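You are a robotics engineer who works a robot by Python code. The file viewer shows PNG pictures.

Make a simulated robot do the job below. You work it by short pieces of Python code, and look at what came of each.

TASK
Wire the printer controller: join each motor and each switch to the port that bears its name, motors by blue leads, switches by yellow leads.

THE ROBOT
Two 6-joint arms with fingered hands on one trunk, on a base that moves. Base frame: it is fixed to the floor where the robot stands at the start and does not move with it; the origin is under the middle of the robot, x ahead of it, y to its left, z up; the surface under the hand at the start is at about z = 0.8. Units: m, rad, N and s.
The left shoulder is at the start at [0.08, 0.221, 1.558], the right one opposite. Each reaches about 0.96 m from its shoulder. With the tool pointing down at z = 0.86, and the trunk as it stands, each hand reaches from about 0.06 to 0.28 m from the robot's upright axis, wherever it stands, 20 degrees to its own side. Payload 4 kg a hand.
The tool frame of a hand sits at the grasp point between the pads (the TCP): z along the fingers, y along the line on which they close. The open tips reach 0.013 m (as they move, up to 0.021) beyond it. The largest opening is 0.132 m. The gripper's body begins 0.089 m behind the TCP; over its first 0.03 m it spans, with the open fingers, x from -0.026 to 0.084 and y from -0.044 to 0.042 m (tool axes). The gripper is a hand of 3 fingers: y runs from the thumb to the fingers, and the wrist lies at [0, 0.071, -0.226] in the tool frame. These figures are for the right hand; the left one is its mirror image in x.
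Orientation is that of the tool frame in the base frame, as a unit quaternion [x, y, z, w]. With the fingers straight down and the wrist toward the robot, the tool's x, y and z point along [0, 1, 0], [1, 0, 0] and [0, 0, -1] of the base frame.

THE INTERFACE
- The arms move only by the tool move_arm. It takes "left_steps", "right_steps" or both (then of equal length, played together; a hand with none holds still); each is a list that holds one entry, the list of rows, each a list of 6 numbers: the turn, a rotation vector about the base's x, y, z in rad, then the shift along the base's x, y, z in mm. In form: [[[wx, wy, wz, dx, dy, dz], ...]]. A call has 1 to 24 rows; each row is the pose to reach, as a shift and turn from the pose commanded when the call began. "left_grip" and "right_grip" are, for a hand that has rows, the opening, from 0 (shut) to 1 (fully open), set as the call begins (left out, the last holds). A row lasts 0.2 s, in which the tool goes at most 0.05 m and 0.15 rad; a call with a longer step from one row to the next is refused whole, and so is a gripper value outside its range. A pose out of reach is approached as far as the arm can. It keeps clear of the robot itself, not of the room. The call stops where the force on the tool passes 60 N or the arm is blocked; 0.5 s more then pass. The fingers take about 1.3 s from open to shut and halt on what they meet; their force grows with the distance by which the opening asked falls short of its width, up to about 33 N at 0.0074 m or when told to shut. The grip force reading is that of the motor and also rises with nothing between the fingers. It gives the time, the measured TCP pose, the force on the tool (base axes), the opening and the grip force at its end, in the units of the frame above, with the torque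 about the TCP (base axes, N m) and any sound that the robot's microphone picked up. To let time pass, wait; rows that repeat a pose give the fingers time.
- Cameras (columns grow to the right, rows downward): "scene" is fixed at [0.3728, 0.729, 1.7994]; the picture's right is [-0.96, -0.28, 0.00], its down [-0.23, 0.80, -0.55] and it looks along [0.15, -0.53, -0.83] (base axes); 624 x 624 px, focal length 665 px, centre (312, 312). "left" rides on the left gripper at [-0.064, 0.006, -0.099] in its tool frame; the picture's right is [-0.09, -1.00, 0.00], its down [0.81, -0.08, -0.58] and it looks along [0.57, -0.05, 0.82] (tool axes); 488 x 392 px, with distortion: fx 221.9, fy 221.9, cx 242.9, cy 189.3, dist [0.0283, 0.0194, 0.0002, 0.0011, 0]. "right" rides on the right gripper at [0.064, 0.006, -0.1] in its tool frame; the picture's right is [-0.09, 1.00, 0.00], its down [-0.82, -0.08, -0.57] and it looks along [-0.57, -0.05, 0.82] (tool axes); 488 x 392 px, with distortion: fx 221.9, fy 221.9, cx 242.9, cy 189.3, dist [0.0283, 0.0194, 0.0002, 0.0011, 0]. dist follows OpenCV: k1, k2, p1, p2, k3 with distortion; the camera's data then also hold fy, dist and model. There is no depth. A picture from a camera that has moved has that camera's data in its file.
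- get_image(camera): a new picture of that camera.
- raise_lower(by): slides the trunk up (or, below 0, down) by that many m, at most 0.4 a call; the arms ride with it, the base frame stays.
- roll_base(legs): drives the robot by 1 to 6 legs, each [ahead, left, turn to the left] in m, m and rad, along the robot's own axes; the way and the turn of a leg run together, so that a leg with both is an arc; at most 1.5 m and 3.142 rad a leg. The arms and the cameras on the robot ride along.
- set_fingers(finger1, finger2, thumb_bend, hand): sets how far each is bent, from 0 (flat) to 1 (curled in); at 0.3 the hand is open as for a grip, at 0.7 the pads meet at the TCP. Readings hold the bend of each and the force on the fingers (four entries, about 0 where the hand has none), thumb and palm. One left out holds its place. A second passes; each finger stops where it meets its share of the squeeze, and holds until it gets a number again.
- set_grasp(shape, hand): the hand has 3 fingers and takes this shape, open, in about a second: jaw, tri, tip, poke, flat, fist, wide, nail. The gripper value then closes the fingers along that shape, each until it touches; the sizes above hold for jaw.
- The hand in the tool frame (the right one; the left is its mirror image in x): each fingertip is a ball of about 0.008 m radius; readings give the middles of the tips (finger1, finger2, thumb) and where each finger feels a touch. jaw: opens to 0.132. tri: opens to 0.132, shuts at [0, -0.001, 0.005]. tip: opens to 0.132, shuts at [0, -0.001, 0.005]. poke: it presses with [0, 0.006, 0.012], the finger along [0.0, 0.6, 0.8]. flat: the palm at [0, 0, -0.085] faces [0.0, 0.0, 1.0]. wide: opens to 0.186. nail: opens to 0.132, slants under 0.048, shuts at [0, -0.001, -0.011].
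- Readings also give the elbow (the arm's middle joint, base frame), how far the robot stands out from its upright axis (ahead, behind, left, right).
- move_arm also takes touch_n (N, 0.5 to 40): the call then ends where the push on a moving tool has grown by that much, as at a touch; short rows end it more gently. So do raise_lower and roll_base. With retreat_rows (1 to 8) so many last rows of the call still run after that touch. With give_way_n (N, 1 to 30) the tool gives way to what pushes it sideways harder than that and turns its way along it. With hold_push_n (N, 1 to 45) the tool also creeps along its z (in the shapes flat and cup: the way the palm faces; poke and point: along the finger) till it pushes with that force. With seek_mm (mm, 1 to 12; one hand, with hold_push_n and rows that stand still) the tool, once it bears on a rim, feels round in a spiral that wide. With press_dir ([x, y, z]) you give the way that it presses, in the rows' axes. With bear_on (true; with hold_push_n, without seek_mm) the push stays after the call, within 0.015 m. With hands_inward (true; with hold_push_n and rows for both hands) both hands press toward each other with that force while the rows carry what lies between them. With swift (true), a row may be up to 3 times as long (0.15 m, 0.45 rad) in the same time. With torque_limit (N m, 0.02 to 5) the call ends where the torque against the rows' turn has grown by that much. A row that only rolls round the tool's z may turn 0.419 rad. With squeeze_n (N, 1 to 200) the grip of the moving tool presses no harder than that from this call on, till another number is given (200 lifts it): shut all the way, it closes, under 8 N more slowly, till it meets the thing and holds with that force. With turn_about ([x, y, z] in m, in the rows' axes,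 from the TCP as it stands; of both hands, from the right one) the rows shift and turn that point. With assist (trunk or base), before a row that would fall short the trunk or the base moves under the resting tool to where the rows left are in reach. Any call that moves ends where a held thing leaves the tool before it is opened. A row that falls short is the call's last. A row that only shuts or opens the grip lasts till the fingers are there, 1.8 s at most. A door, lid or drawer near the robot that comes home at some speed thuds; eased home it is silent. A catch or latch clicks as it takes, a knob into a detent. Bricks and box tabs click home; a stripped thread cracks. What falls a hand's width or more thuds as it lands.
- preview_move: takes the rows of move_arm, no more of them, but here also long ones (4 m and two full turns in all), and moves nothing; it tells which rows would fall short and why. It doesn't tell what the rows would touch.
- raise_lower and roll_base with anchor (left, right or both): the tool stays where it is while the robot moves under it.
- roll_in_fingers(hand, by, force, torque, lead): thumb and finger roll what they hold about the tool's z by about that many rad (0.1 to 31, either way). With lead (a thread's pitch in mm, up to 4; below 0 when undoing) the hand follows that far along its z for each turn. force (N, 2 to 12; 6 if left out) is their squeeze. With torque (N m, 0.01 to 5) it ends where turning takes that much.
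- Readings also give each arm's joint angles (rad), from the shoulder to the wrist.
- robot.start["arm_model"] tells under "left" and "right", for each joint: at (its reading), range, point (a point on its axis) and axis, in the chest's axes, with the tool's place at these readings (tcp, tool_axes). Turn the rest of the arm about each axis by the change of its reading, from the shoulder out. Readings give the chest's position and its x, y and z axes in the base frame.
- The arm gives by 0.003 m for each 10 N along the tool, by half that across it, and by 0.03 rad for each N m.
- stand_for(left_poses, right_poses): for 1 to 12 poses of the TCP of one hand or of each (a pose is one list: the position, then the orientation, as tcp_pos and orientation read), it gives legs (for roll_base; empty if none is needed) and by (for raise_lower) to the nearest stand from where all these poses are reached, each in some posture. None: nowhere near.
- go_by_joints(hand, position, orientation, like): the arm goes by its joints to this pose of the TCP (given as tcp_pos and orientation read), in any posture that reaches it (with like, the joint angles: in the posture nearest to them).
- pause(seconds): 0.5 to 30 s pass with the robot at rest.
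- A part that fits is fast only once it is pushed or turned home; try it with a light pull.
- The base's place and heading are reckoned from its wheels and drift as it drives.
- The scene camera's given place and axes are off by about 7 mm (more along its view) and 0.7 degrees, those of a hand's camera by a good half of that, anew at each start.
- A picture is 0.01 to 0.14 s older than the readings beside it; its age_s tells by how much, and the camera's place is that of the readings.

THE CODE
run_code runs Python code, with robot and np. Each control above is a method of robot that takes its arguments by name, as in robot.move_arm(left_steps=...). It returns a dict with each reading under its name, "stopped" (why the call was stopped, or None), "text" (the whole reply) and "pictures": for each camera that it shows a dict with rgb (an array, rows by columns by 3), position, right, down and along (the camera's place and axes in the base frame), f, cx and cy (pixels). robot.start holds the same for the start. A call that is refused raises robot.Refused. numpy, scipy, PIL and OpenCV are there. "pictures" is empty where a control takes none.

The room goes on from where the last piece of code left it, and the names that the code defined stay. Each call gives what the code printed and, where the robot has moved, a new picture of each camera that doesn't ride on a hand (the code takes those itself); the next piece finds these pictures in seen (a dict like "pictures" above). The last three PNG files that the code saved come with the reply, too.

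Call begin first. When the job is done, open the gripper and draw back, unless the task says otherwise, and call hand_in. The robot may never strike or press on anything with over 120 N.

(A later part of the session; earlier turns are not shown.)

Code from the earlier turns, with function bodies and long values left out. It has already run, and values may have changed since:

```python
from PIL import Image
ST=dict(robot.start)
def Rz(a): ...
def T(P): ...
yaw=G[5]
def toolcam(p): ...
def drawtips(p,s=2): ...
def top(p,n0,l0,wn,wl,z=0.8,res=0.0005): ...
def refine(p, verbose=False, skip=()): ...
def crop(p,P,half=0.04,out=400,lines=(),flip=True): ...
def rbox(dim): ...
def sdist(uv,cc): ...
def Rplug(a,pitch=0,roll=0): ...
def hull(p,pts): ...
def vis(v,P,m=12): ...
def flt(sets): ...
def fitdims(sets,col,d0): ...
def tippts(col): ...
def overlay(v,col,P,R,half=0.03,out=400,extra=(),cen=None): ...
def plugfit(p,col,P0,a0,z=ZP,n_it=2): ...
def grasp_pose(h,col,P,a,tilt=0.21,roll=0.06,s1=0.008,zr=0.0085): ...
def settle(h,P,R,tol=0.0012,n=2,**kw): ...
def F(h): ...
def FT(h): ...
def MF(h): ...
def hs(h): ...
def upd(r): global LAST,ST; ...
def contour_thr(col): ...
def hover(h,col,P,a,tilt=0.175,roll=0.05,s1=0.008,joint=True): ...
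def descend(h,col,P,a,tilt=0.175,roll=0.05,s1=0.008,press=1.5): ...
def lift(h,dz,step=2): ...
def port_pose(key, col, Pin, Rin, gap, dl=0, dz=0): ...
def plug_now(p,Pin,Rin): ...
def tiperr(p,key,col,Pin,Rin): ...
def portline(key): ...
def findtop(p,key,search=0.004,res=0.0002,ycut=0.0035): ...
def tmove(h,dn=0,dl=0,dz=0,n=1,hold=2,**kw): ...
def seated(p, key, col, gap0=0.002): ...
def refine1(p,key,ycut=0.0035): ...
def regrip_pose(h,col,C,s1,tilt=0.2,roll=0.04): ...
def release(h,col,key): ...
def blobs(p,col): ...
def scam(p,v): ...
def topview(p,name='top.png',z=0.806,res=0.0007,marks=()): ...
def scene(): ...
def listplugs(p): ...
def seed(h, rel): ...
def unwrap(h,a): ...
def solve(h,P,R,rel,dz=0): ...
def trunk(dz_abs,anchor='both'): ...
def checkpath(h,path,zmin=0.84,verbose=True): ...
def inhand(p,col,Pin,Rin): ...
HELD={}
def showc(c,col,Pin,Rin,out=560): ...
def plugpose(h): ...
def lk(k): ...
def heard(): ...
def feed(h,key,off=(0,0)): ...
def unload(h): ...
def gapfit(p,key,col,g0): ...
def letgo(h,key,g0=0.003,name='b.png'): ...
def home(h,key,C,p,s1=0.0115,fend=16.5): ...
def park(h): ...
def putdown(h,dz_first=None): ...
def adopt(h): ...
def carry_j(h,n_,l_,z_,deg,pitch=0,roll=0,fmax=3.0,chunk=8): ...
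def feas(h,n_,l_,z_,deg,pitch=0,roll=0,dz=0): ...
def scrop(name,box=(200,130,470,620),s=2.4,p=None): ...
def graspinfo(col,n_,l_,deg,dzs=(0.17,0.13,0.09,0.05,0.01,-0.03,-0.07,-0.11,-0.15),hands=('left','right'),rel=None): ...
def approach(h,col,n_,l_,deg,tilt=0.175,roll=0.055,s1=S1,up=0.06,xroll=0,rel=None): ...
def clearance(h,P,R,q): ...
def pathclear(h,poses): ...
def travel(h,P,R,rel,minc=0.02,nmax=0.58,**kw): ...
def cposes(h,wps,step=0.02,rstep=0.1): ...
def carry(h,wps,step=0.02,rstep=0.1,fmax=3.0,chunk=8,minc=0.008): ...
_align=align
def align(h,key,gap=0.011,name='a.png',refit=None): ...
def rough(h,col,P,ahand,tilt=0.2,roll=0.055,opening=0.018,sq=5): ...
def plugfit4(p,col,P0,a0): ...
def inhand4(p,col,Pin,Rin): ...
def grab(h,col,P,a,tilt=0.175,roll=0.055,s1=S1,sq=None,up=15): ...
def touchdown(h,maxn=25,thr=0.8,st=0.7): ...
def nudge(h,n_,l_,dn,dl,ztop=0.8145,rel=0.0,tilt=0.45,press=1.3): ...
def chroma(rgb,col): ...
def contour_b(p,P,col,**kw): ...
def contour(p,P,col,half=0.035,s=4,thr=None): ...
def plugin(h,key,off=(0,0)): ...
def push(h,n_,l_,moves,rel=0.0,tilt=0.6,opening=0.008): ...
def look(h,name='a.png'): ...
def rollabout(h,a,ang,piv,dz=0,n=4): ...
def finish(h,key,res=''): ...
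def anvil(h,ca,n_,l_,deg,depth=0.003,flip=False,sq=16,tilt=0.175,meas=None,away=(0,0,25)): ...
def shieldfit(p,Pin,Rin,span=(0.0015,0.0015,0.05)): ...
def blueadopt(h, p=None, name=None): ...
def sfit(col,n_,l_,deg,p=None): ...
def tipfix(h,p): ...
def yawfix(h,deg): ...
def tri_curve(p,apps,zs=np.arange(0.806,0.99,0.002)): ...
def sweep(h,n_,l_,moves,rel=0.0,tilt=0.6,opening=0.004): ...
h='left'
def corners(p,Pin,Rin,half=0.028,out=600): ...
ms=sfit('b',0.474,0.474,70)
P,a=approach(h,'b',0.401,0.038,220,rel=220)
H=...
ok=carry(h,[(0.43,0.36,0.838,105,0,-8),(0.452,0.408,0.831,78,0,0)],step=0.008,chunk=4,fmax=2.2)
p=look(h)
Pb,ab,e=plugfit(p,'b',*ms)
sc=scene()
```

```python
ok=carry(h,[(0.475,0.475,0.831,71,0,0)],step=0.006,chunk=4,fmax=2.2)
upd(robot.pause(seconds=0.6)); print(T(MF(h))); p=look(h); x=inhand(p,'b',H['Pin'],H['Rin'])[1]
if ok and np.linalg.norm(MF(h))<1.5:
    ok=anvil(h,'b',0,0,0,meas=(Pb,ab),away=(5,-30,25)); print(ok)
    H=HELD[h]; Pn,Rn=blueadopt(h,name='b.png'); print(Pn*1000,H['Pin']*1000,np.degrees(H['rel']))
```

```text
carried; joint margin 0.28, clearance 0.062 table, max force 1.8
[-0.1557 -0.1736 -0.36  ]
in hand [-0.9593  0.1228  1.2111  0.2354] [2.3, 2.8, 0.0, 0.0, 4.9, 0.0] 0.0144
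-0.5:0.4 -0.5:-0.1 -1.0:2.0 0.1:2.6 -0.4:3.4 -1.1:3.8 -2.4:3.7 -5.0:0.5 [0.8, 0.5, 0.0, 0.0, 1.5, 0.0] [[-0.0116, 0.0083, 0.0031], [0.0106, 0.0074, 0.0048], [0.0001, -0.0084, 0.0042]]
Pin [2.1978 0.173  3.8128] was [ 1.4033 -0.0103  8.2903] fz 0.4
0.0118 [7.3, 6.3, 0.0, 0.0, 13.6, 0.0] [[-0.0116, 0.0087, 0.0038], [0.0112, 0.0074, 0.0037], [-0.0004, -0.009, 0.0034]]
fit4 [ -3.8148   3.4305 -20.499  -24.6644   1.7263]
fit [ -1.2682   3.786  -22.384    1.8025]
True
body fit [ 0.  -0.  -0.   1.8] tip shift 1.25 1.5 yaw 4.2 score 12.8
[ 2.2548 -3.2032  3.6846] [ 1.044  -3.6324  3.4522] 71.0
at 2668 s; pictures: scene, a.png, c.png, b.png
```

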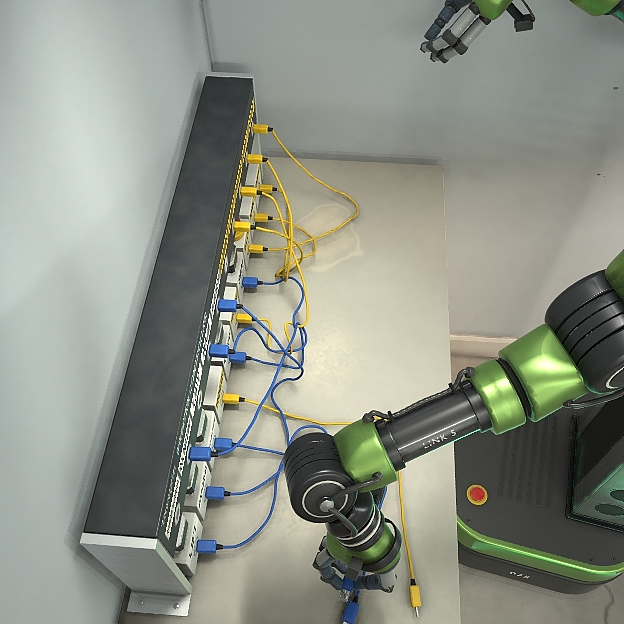

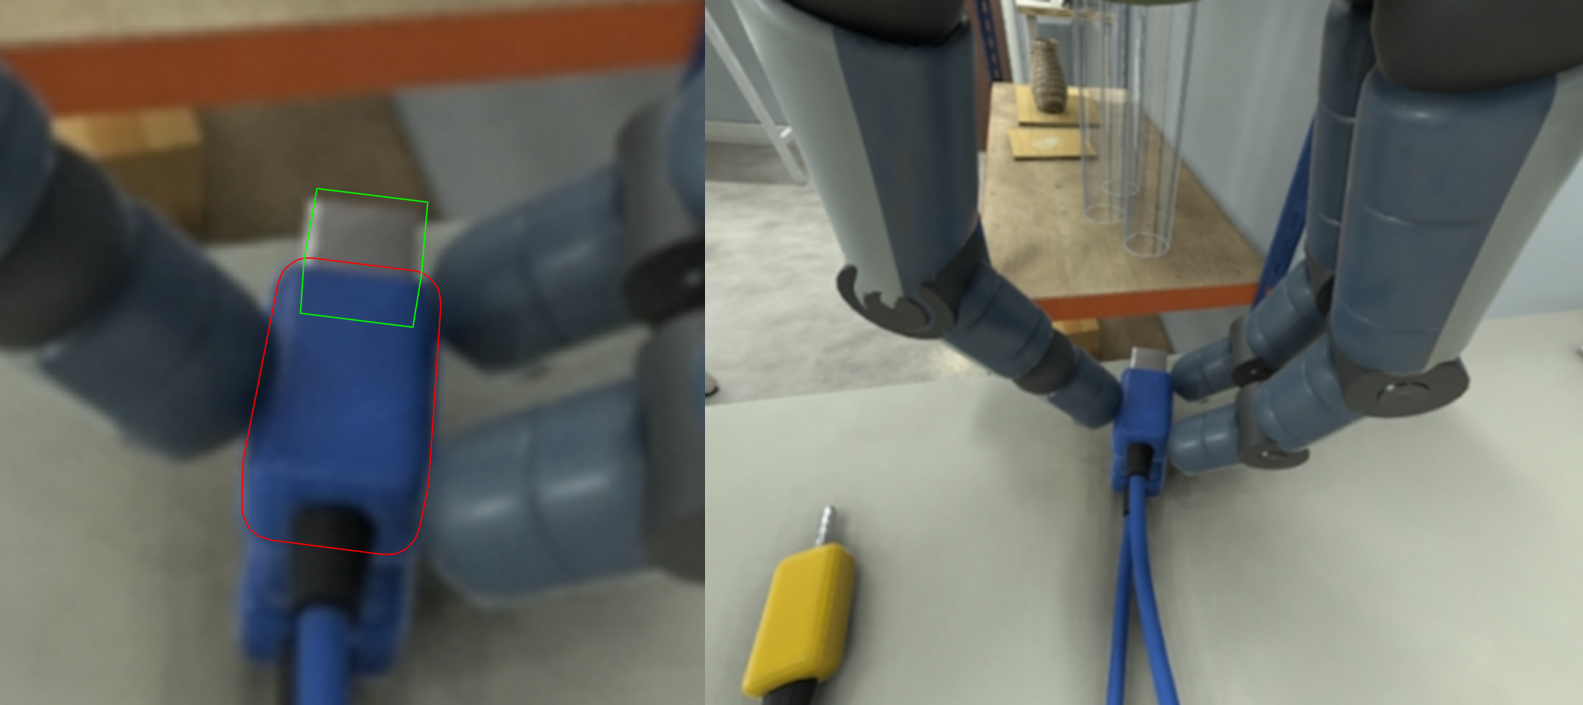

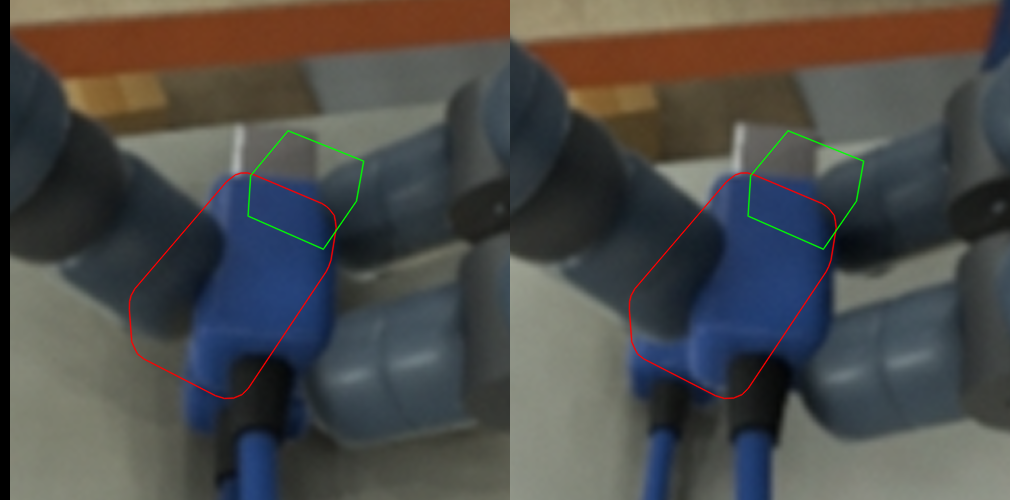

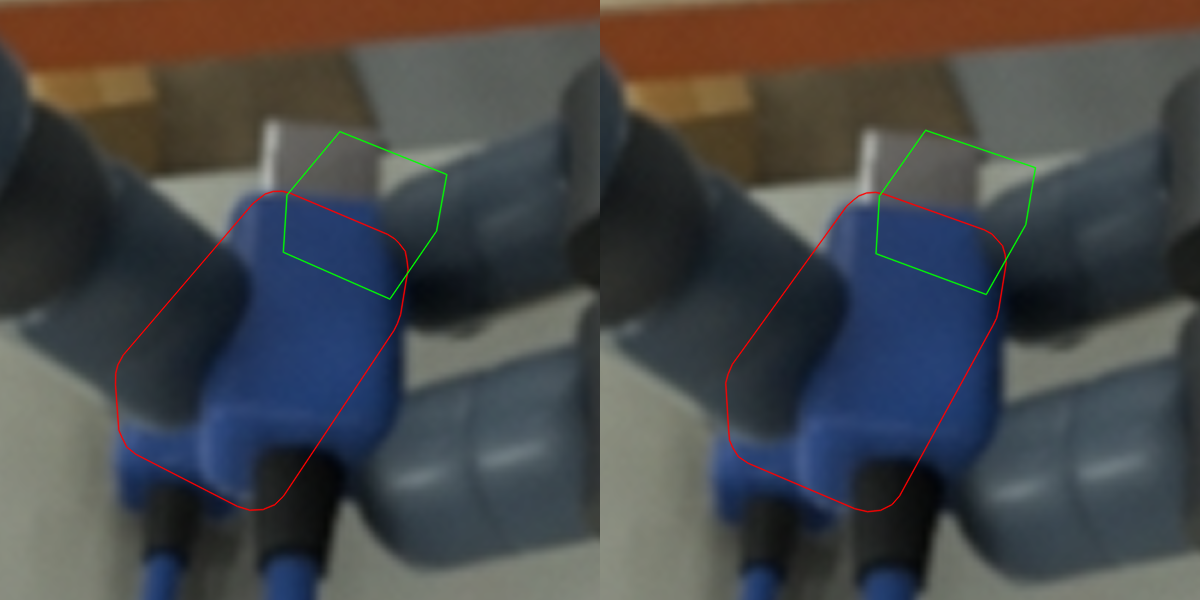

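```python
H['Rin']=H['Rin']@Rz(np.radians(22.384)); H['Pin']=np.array([2.1978,0.173,3.8128])*1e-3
C,Rp=plugpose(h); print(T(C),np.degrees(np.arctan2(Rp[1,0],Rp[0,0])-yaw),Rp[2])
ok=carry(h,[(0.50,0.39,0.88,60,0,-12),(0.52,0.34,0.91,35,0,-10)],step=0.012,chunk=4)
p=look(h,'b.png'); r4=inhand4(p,'b',H['Pin'],H['Rin']); print(r4[1]); print(shieldfit(p,H['Pin'],H['Rin']))
Image.fromarray(np.hstack([corners(p,H['Pin'],H['Rin']),corners(p,*r4[0])])).save('a.png')
```

```text
[0.4799 0.4454 0.8588] 70.65478072674958 [-0.0068 -0.0016  1.    ]
carried; joint margin 0.30, clearance 0.089 table, max force 1.3
in hand [-0.1454  0.2446  1.3137  0.3959] [7.5, 6.1, 0.0, 0.1, 13.7, 0.0] 0.0114
[-0.4026  0.1908  1.5139 -2.606   0.3   ]
(np.float32(27.933937), np.float64(-0.0005), np.float64(0.0010500000000000002))
at 2672 s; pictures: scene, b.png, a.png
```

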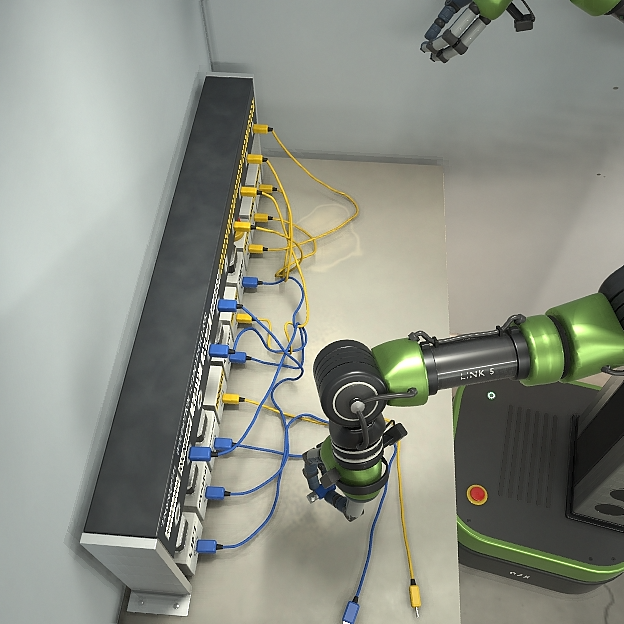

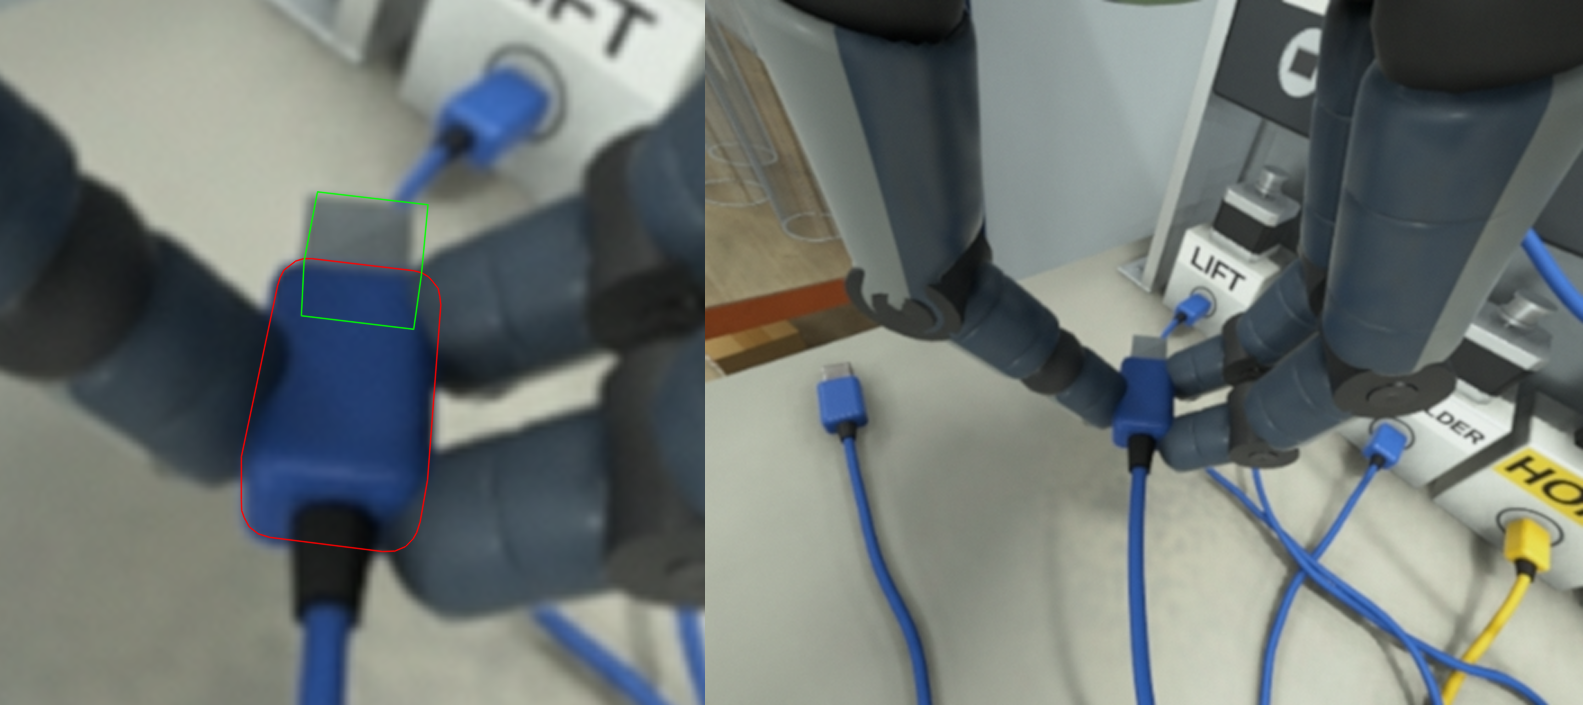

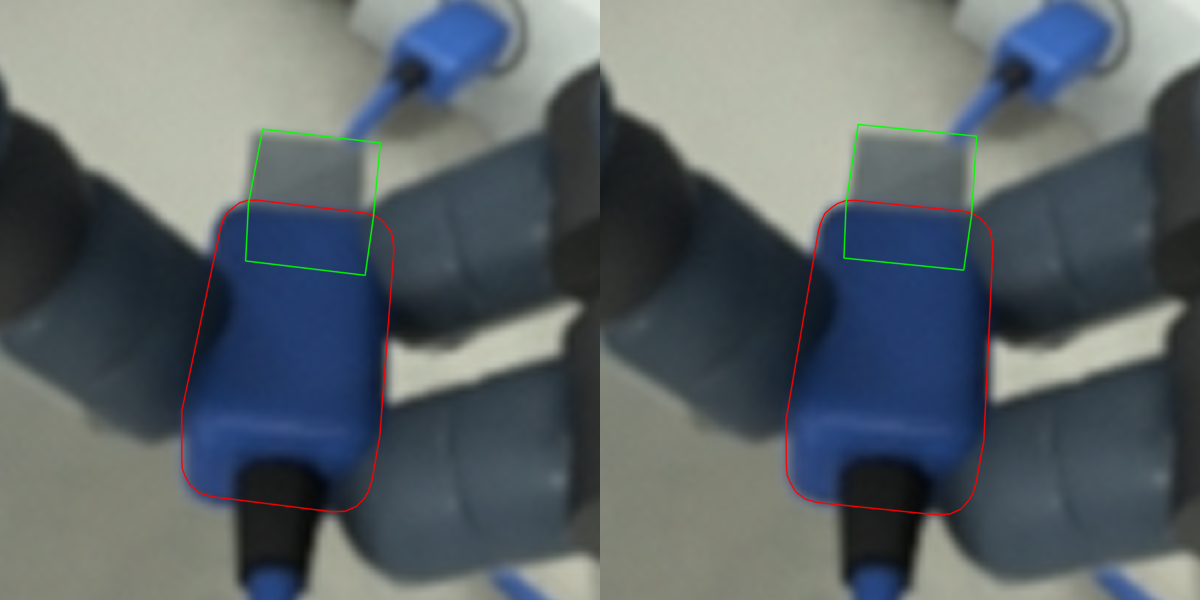

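```python
tipfix(h,p); yawfix(h,2.2); H['ref']=p
ok=carry(h,[(0.54,0.28,0.965,12,0,-3),(0.585,0.252,0.988,0,0,0),(0.645,0.252,0.985,0,0,0)],step=0.012,chunk=4)
upd(robot.pause(seconds=0.6)); print(T(MF(h))); p=look(h,'b.png')
r4=inhand4(p,'b',H['Pin'],H['Rin']); print(r4[1]); print(shieldfit(p,H['Pin'],H['Rin']))
Image.fromarray(np.hstack([corners(H['ref'],H['Pin'],H['Rin']),corners(p,H['Pin'],H['Rin']),corners(p,*r4[0])])).save('a.png')
```

```text
shield 27.9 -0.5 1.05
carried; joint margin 0.40, clearance 0.035 panel, max force 1.4
[-0.1177  0.2875 -0.23  ]
in hand [-0.2926  0.3437 -0.3632  0.3238] [7.5, 6.0, 0.0, 0.0, 13.4, 0.1] 0.0115
[-0.2947  0.3426 -0.3632 -0.0259  0.3237]
(np.float32(27.259167), np.float64(-0.0005), np.float64(0.00030000000000000014))
at 2680 s; pictures: scene, b.png, a.png
```

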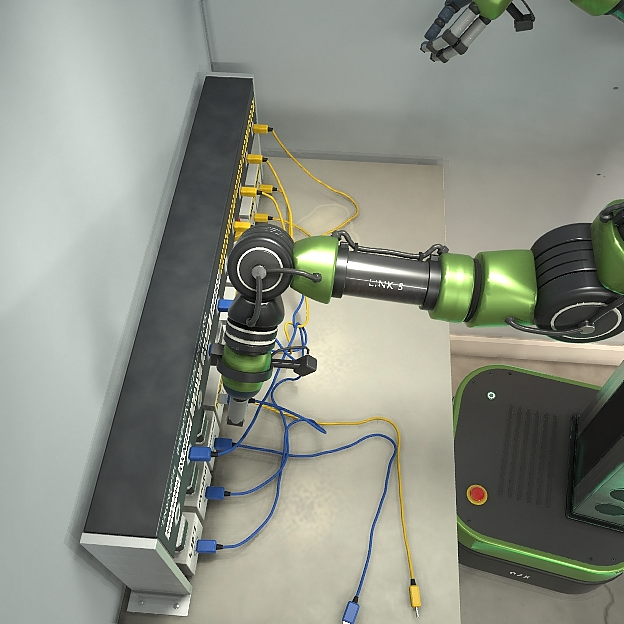

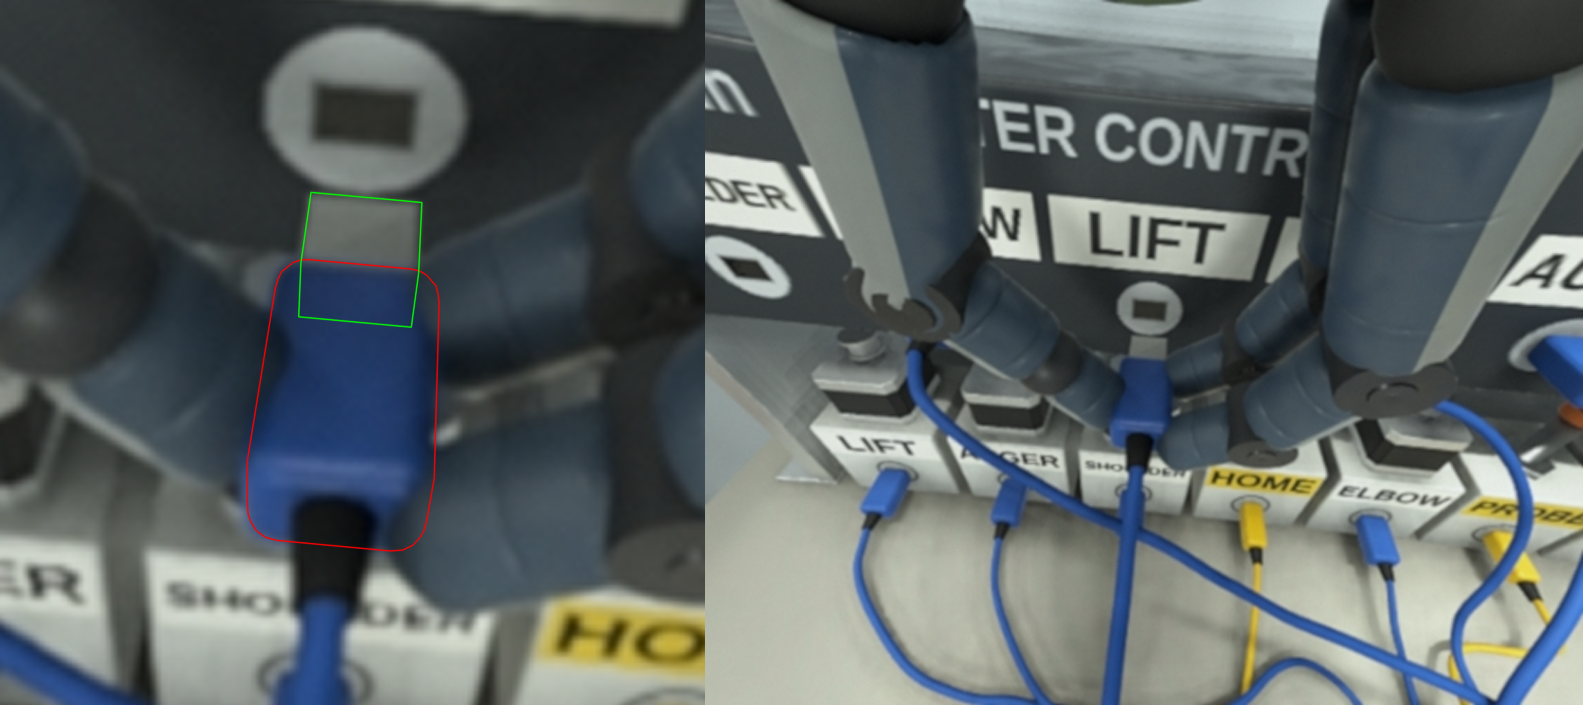

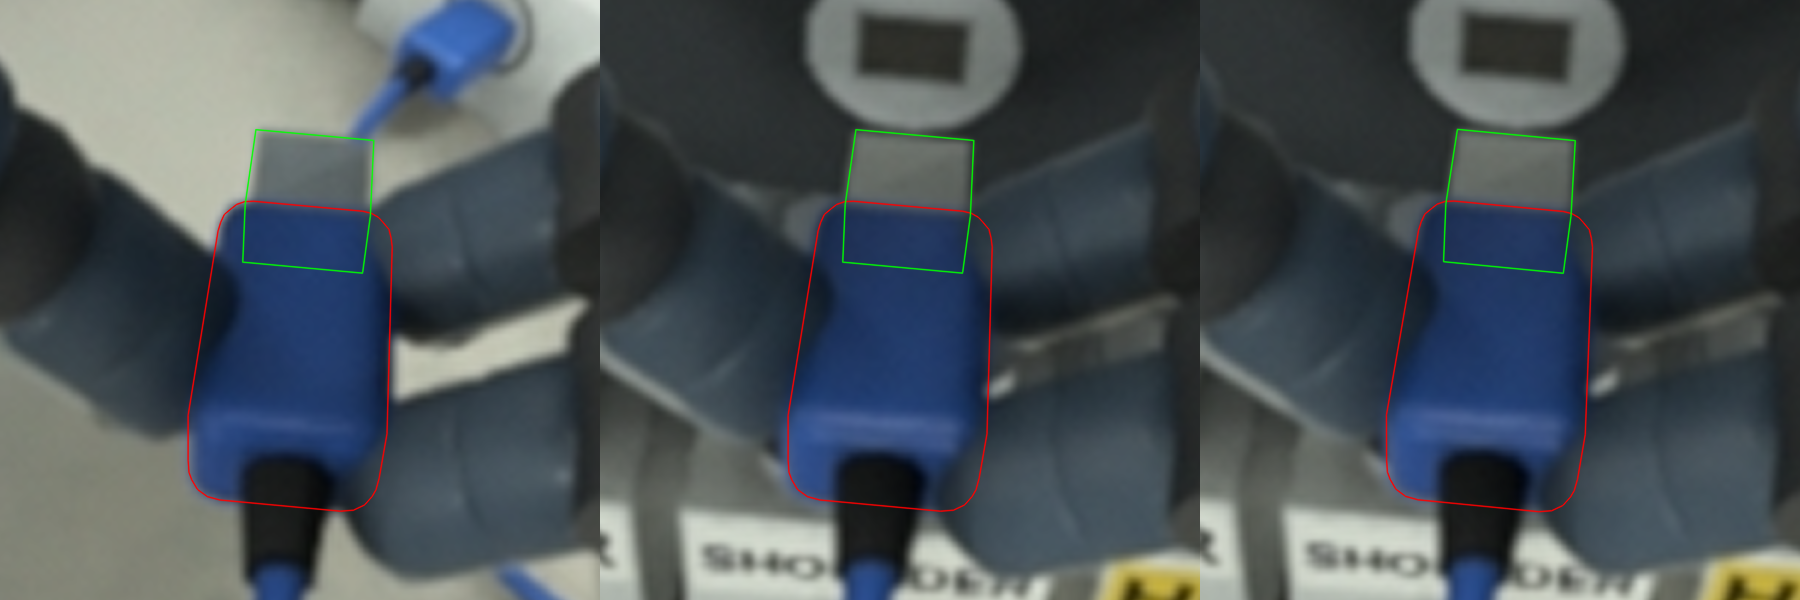

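```python
tipfix(h,p); H['ref']=p
key=('U',2); p=_align(h,key)
```

```text
shield 27.3 -0.5 0.3
in-hand fit [-0.07 -0.07 -1.47  0.31] at pick [ 0.21  0.04 -0.36  0.32]
tip [-12.1909   0.6149  -0.1096] [ 0.1094 -0.0203 -0.2224] 0.90644014 [0.0003 0.0001 0.0004]
at 2682 s; pictures: scene, a.png
```

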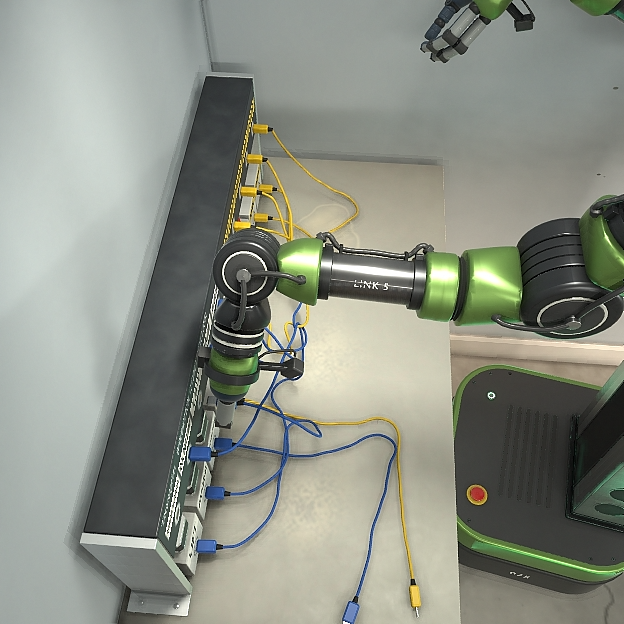

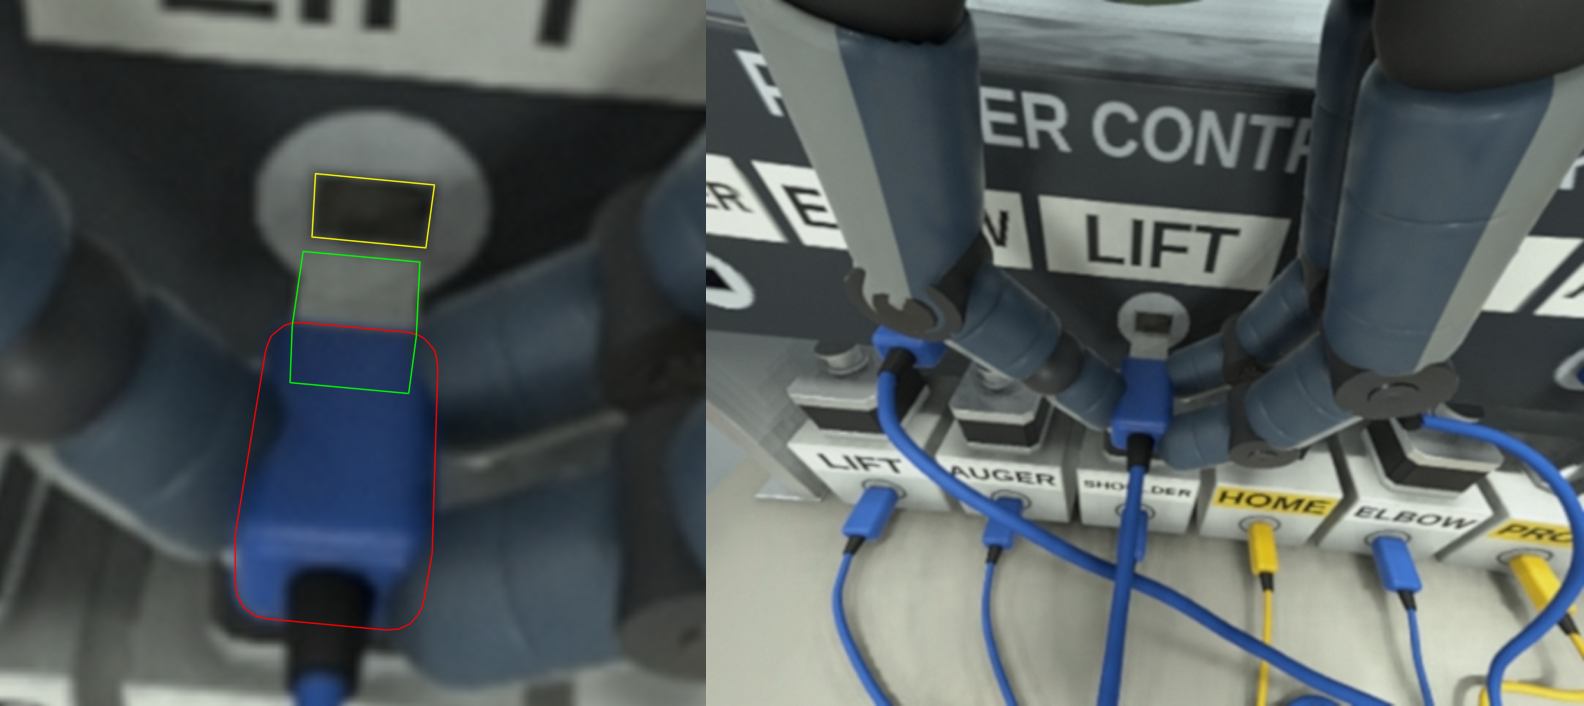

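```python
yawfix(h,-0.7); print(plugin(h,key))
```

```text
tip [-7.1  0.3 -0.2] [-0.1  0.1  0.3] 0.8266771
tip [-7.1  0.3 -0.2] 0.822717
deep -1:0.2 0:0.8 1:1.8 2:3.1(1.5,-0.4) 3:4.1(2.0,-0.2) 4:3.6 5:4.1 6:4.8(1.5,0.2) 7:4.8(1.8,-0.4) 8:6.3 9:7.5(1.5,-0.2) 10:9.1(1.6,-0.6) 11:10.2(1.8,0.5) 12:11.4(1.5,0.7) tcp n 0.6787 [8.2, 6.8, 0.0, 0.1, 16.1, 0.0]
in hand now [-0.8 -0.6 -0.5  0.3]
gap,lat [ 4.2 -0.8] 0.23 0.9807405
regrip corr [ 0.1 -2.1  0.2]
[7.3, 6.4, 0.0, 0.0, 14.6, 0.0] [-0.4  0.3  0.1]
>>> heard: snap
snap 2.7 5.2 7.7 10.4 10.4 12.2 12.4 10.0* 11.6 12.8 13.7 15.7(2.2,0.1) 17.7(2.8,1.5) tcp n 0.6754 [12.5, 8.9, 0.0, 0.1, 21.3, 0.0]
gap,lat [ 0.2 -0.8] 0.26 0.9712052
True
at 2723 s; pictures: scene, b.png
```

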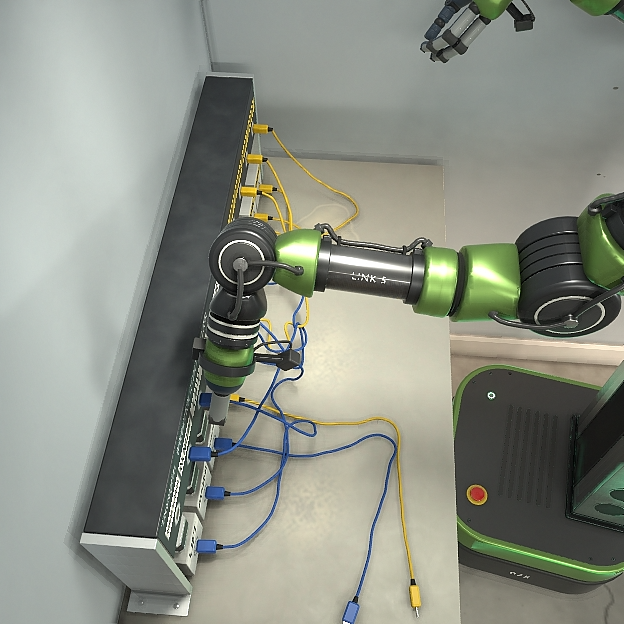

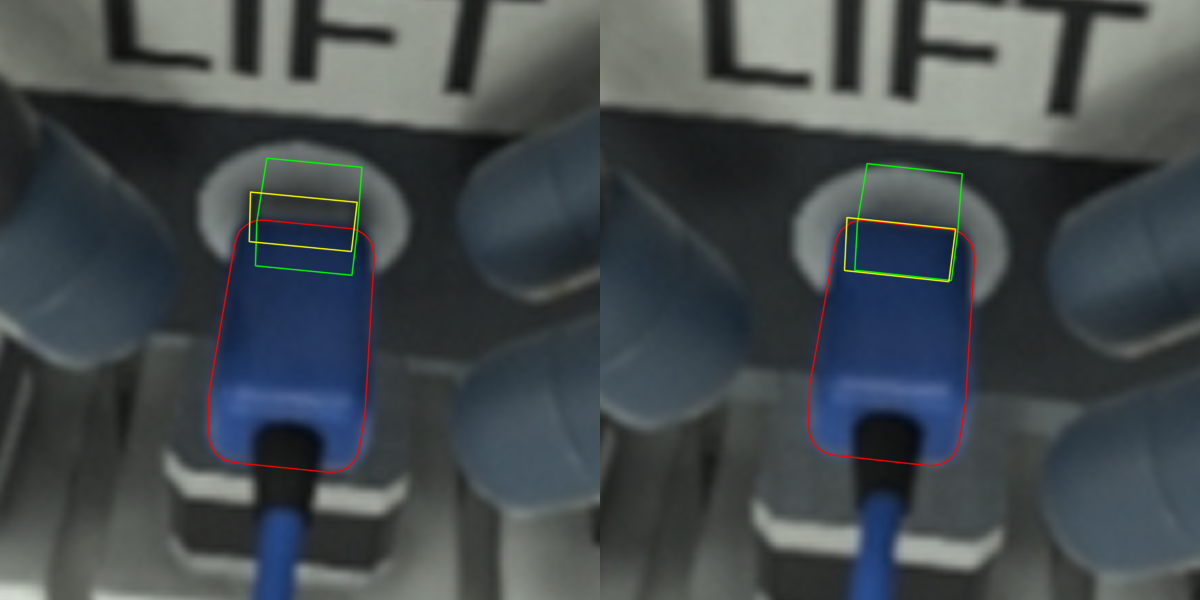

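```python
tmove(h,-5,0,18,n=3,hold=0); tmove(h,-25,0,15,n=3,hold=0); tmove(h,-75,0,12,n=4,hold=0)
print(ST['chest position'])
P,a=approach(h,'y',0.3856,0.4463,98,xroll=0.1)
sc=scene(); topview(sc)
```

```text
[0.0007, 0.001, 1.5683]
plug [0.3871 0.4474 0.8082] 97.9 0.1
plug [0.387  0.4474 0.8082] 97.60621610461432 0.17859423752145176
at 2732 s; pictures: scene, a.png, top.png
```

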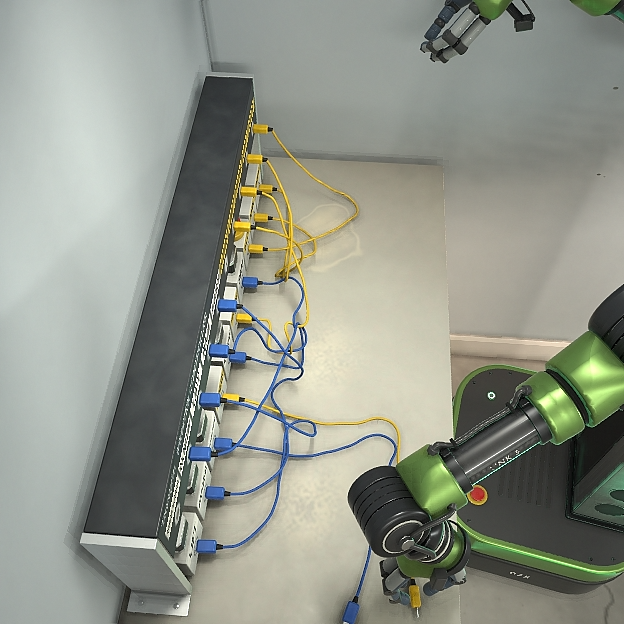

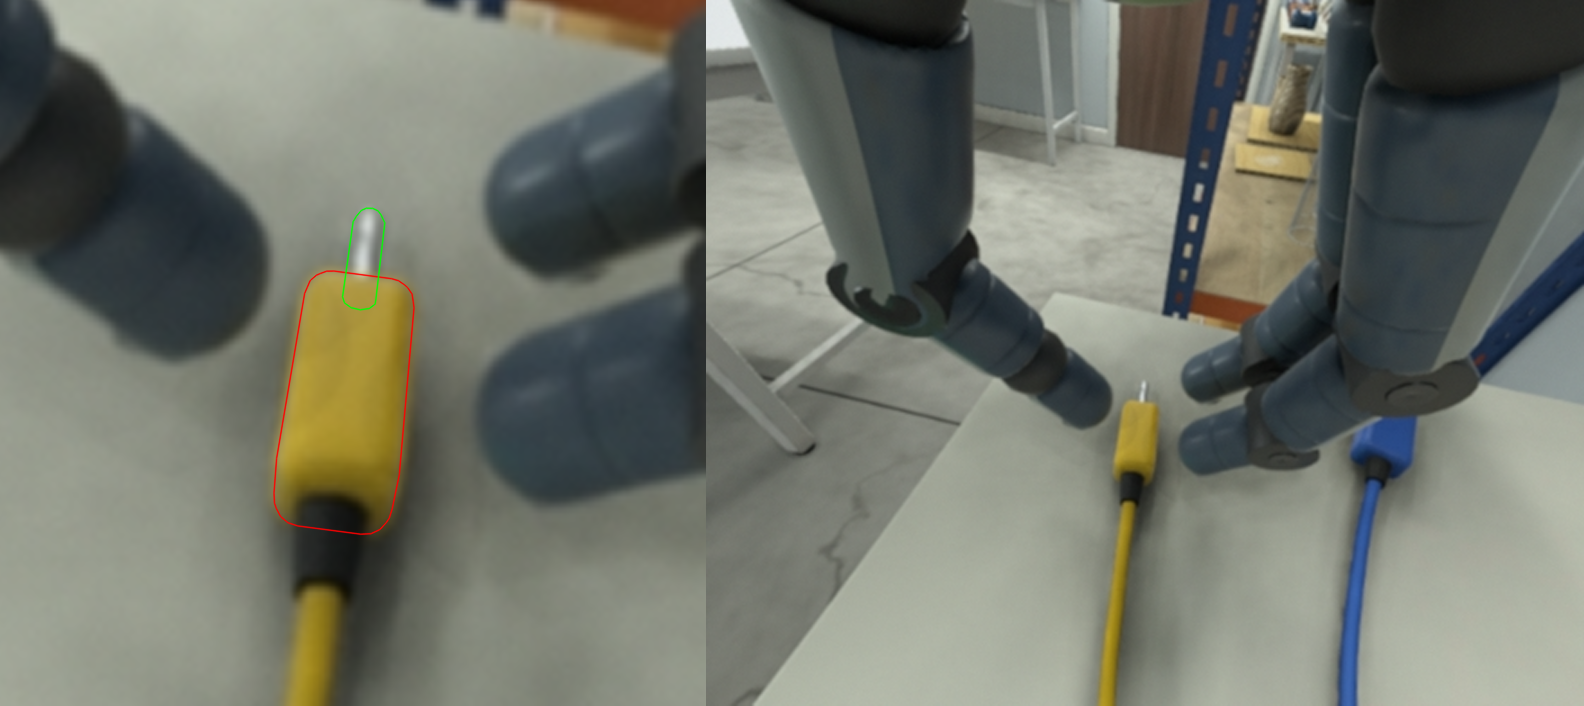

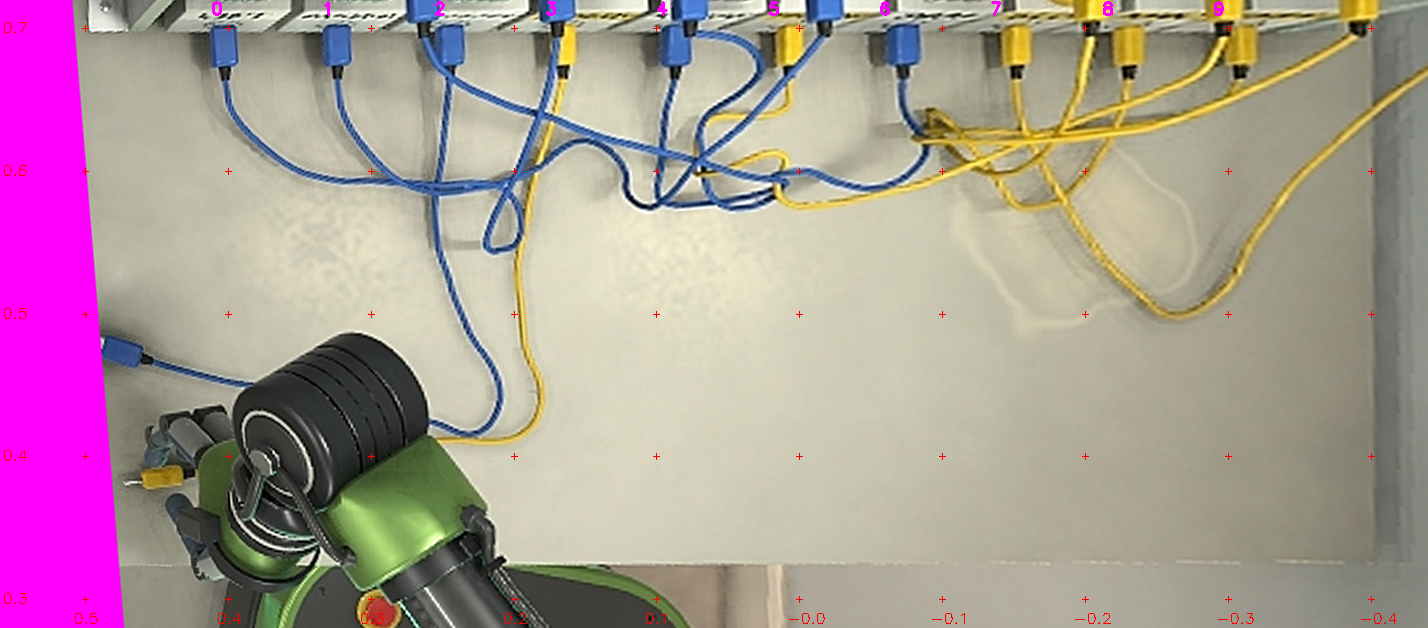

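```python
ok=grab(h,'y',P,a,up=22); print(ok)
if ok:
    adopt(h); H=HELD[h]; H['rel']=np.radians(97.6)
    ok=carry(h,[(0.42,0.425,0.836,85,0,0),(0.452,0.412,0.831,75,0,0)],step=0.008,chunk=5)
    p=look(h); Pb,ab,e=plugfit(p,'b',Pb,ab); print(T(Pb),np.degrees(ab-yaw),e)
    Image.fromarray(overlay(p,'b',Pb,Rplug(ab),out=500,half=0.04)).save('c.png')
```

```text
down: z-err 1.1 [0.0, 0.0, 0.1, 0.1, 1.6, 0.0] [None, None, [-0.0049, -0.0201, 0.0157]]
Pin [ 2.4559 -1.3542  8.9708] off [ 0.5514  0.1111 -0.2954] dyaw 0.2 pitch 0.0 0.12
Pin [ 2.4692 -1.1962  8.887 ] pitch -0.2 [0.1, 0.0, 0.1, 0.1, 2.0, 0.0]
0.0082 [3.5, 4.4, 0.1, 0.0, 7.8, 0.0] [[-0.0105, 0.006, 0.0048], [0.0114, 0.0057, 0.0054], [-0.0001, -0.0069, 0.0045]]
moved in hand [ 0.0425 -0.0938  3.3052 -1.125   0.1469]
True
carried; joint margin 0.20, clearance 0.063 table, max force 1.0
in hand [-0.5122 -0.3079 -0.3757  0.1926] [3.6, 4.0, 0.0, 0.0, 7.8, 0.0] 0.0073
[0.4744 0.4745 0.8082] 74.59182539224196 0.12901088212477418
at 2748 s; pictures: scene, b.png, a.png, c.png
```

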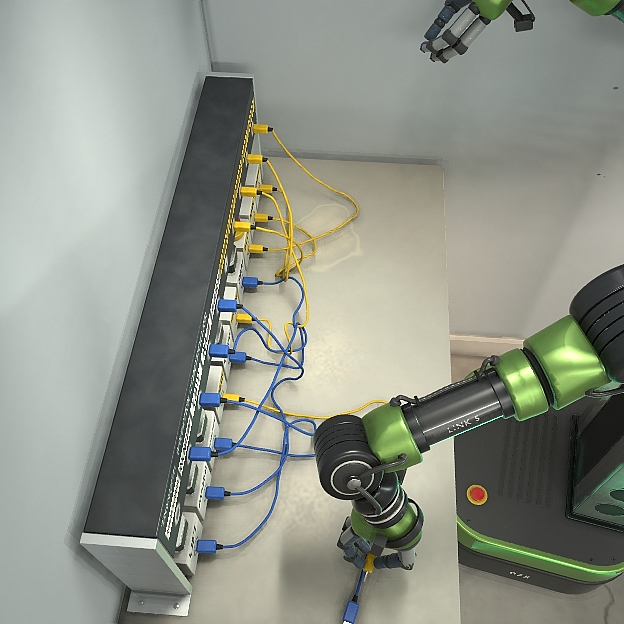

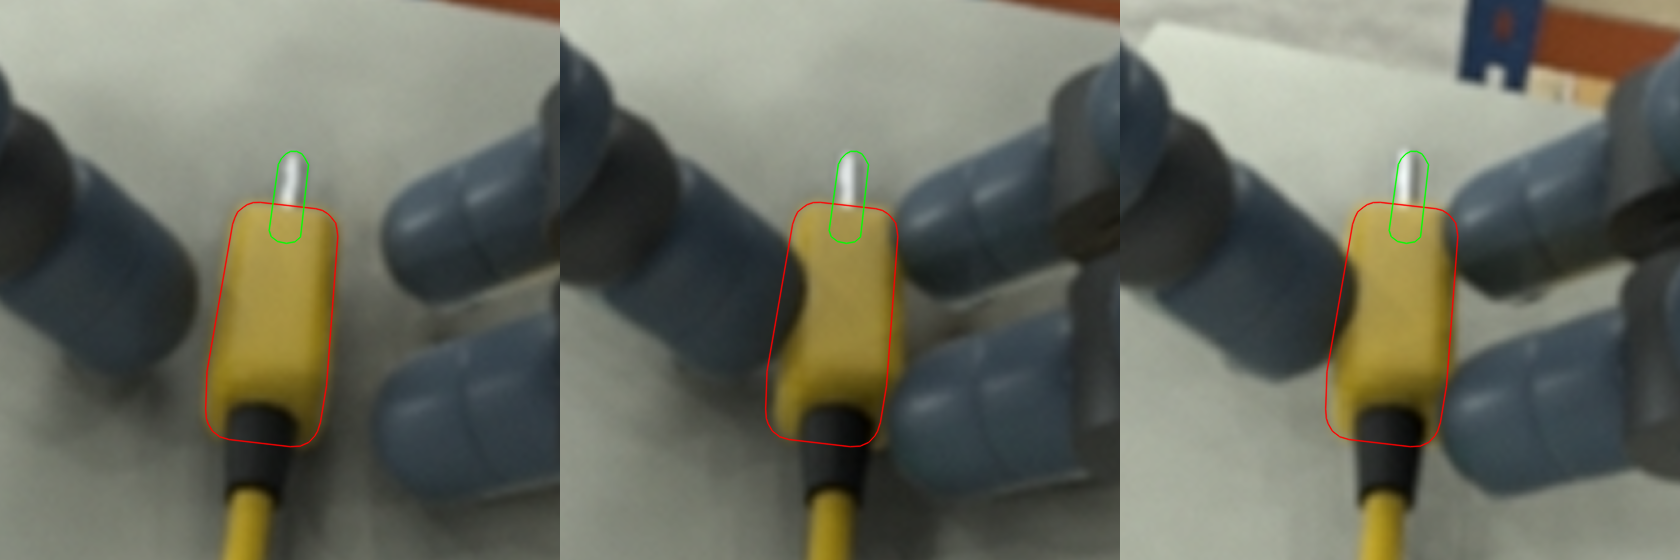

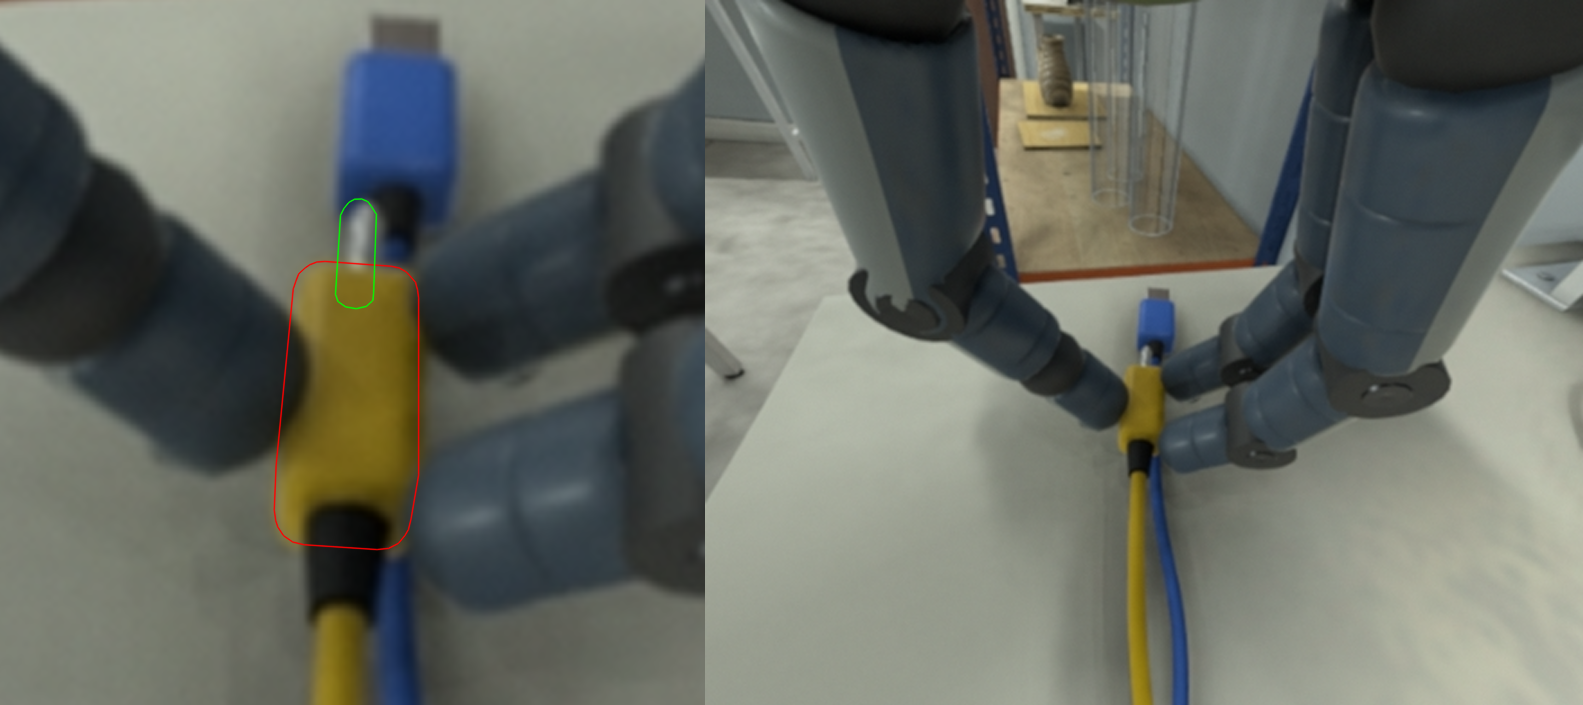

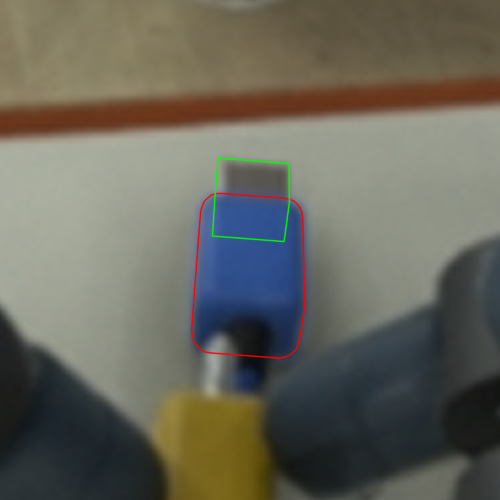

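```python
ok=anvil(h,'b',0,0,0,meas=(Pb,ab),away=(-15,-30,25),depth=0.0026); print(ok); H=HELD[h]; print(H['Pin']*1000)
```

```text
1.3:-0.1 1.3:-0.5 1.0:1.7 0.9:1.8 -0.6:4.1 -1.0:3.9 -2.4:3.9 -1.8:4.7 -1.9:4.8 -5.3:5.1 [2.2, 2.4, 0.0, 0.1, 5.5, 0.0] [[-0.0113, 0.0075, 0.0051], [0.0112, 0.0054, 0.0043], [0.0003, -0.007, 0.0037]]
Pin [ 2.0393 -0.5462  3.8347] was [ 2.6346 -1.1121  8.9208] fz 3.06
0.0093 [7.1, 7.8, 0.1, 0.0, 14.6, 0.0] [[-0.0118, 0.0073, 0.0049], [0.011, 0.0055, 0.0055], [0.0001, -0.0066, 0.0044]]
fit4 [ 0.1724  0.0985 -1.7005  3.4789  0.2254]
fit [-0.3031 -0.1325  0.0847  0.2783]
True
[ 1.7471 -0.3985  3.7873]
at 2766 s; pictures: scene, c.png
```

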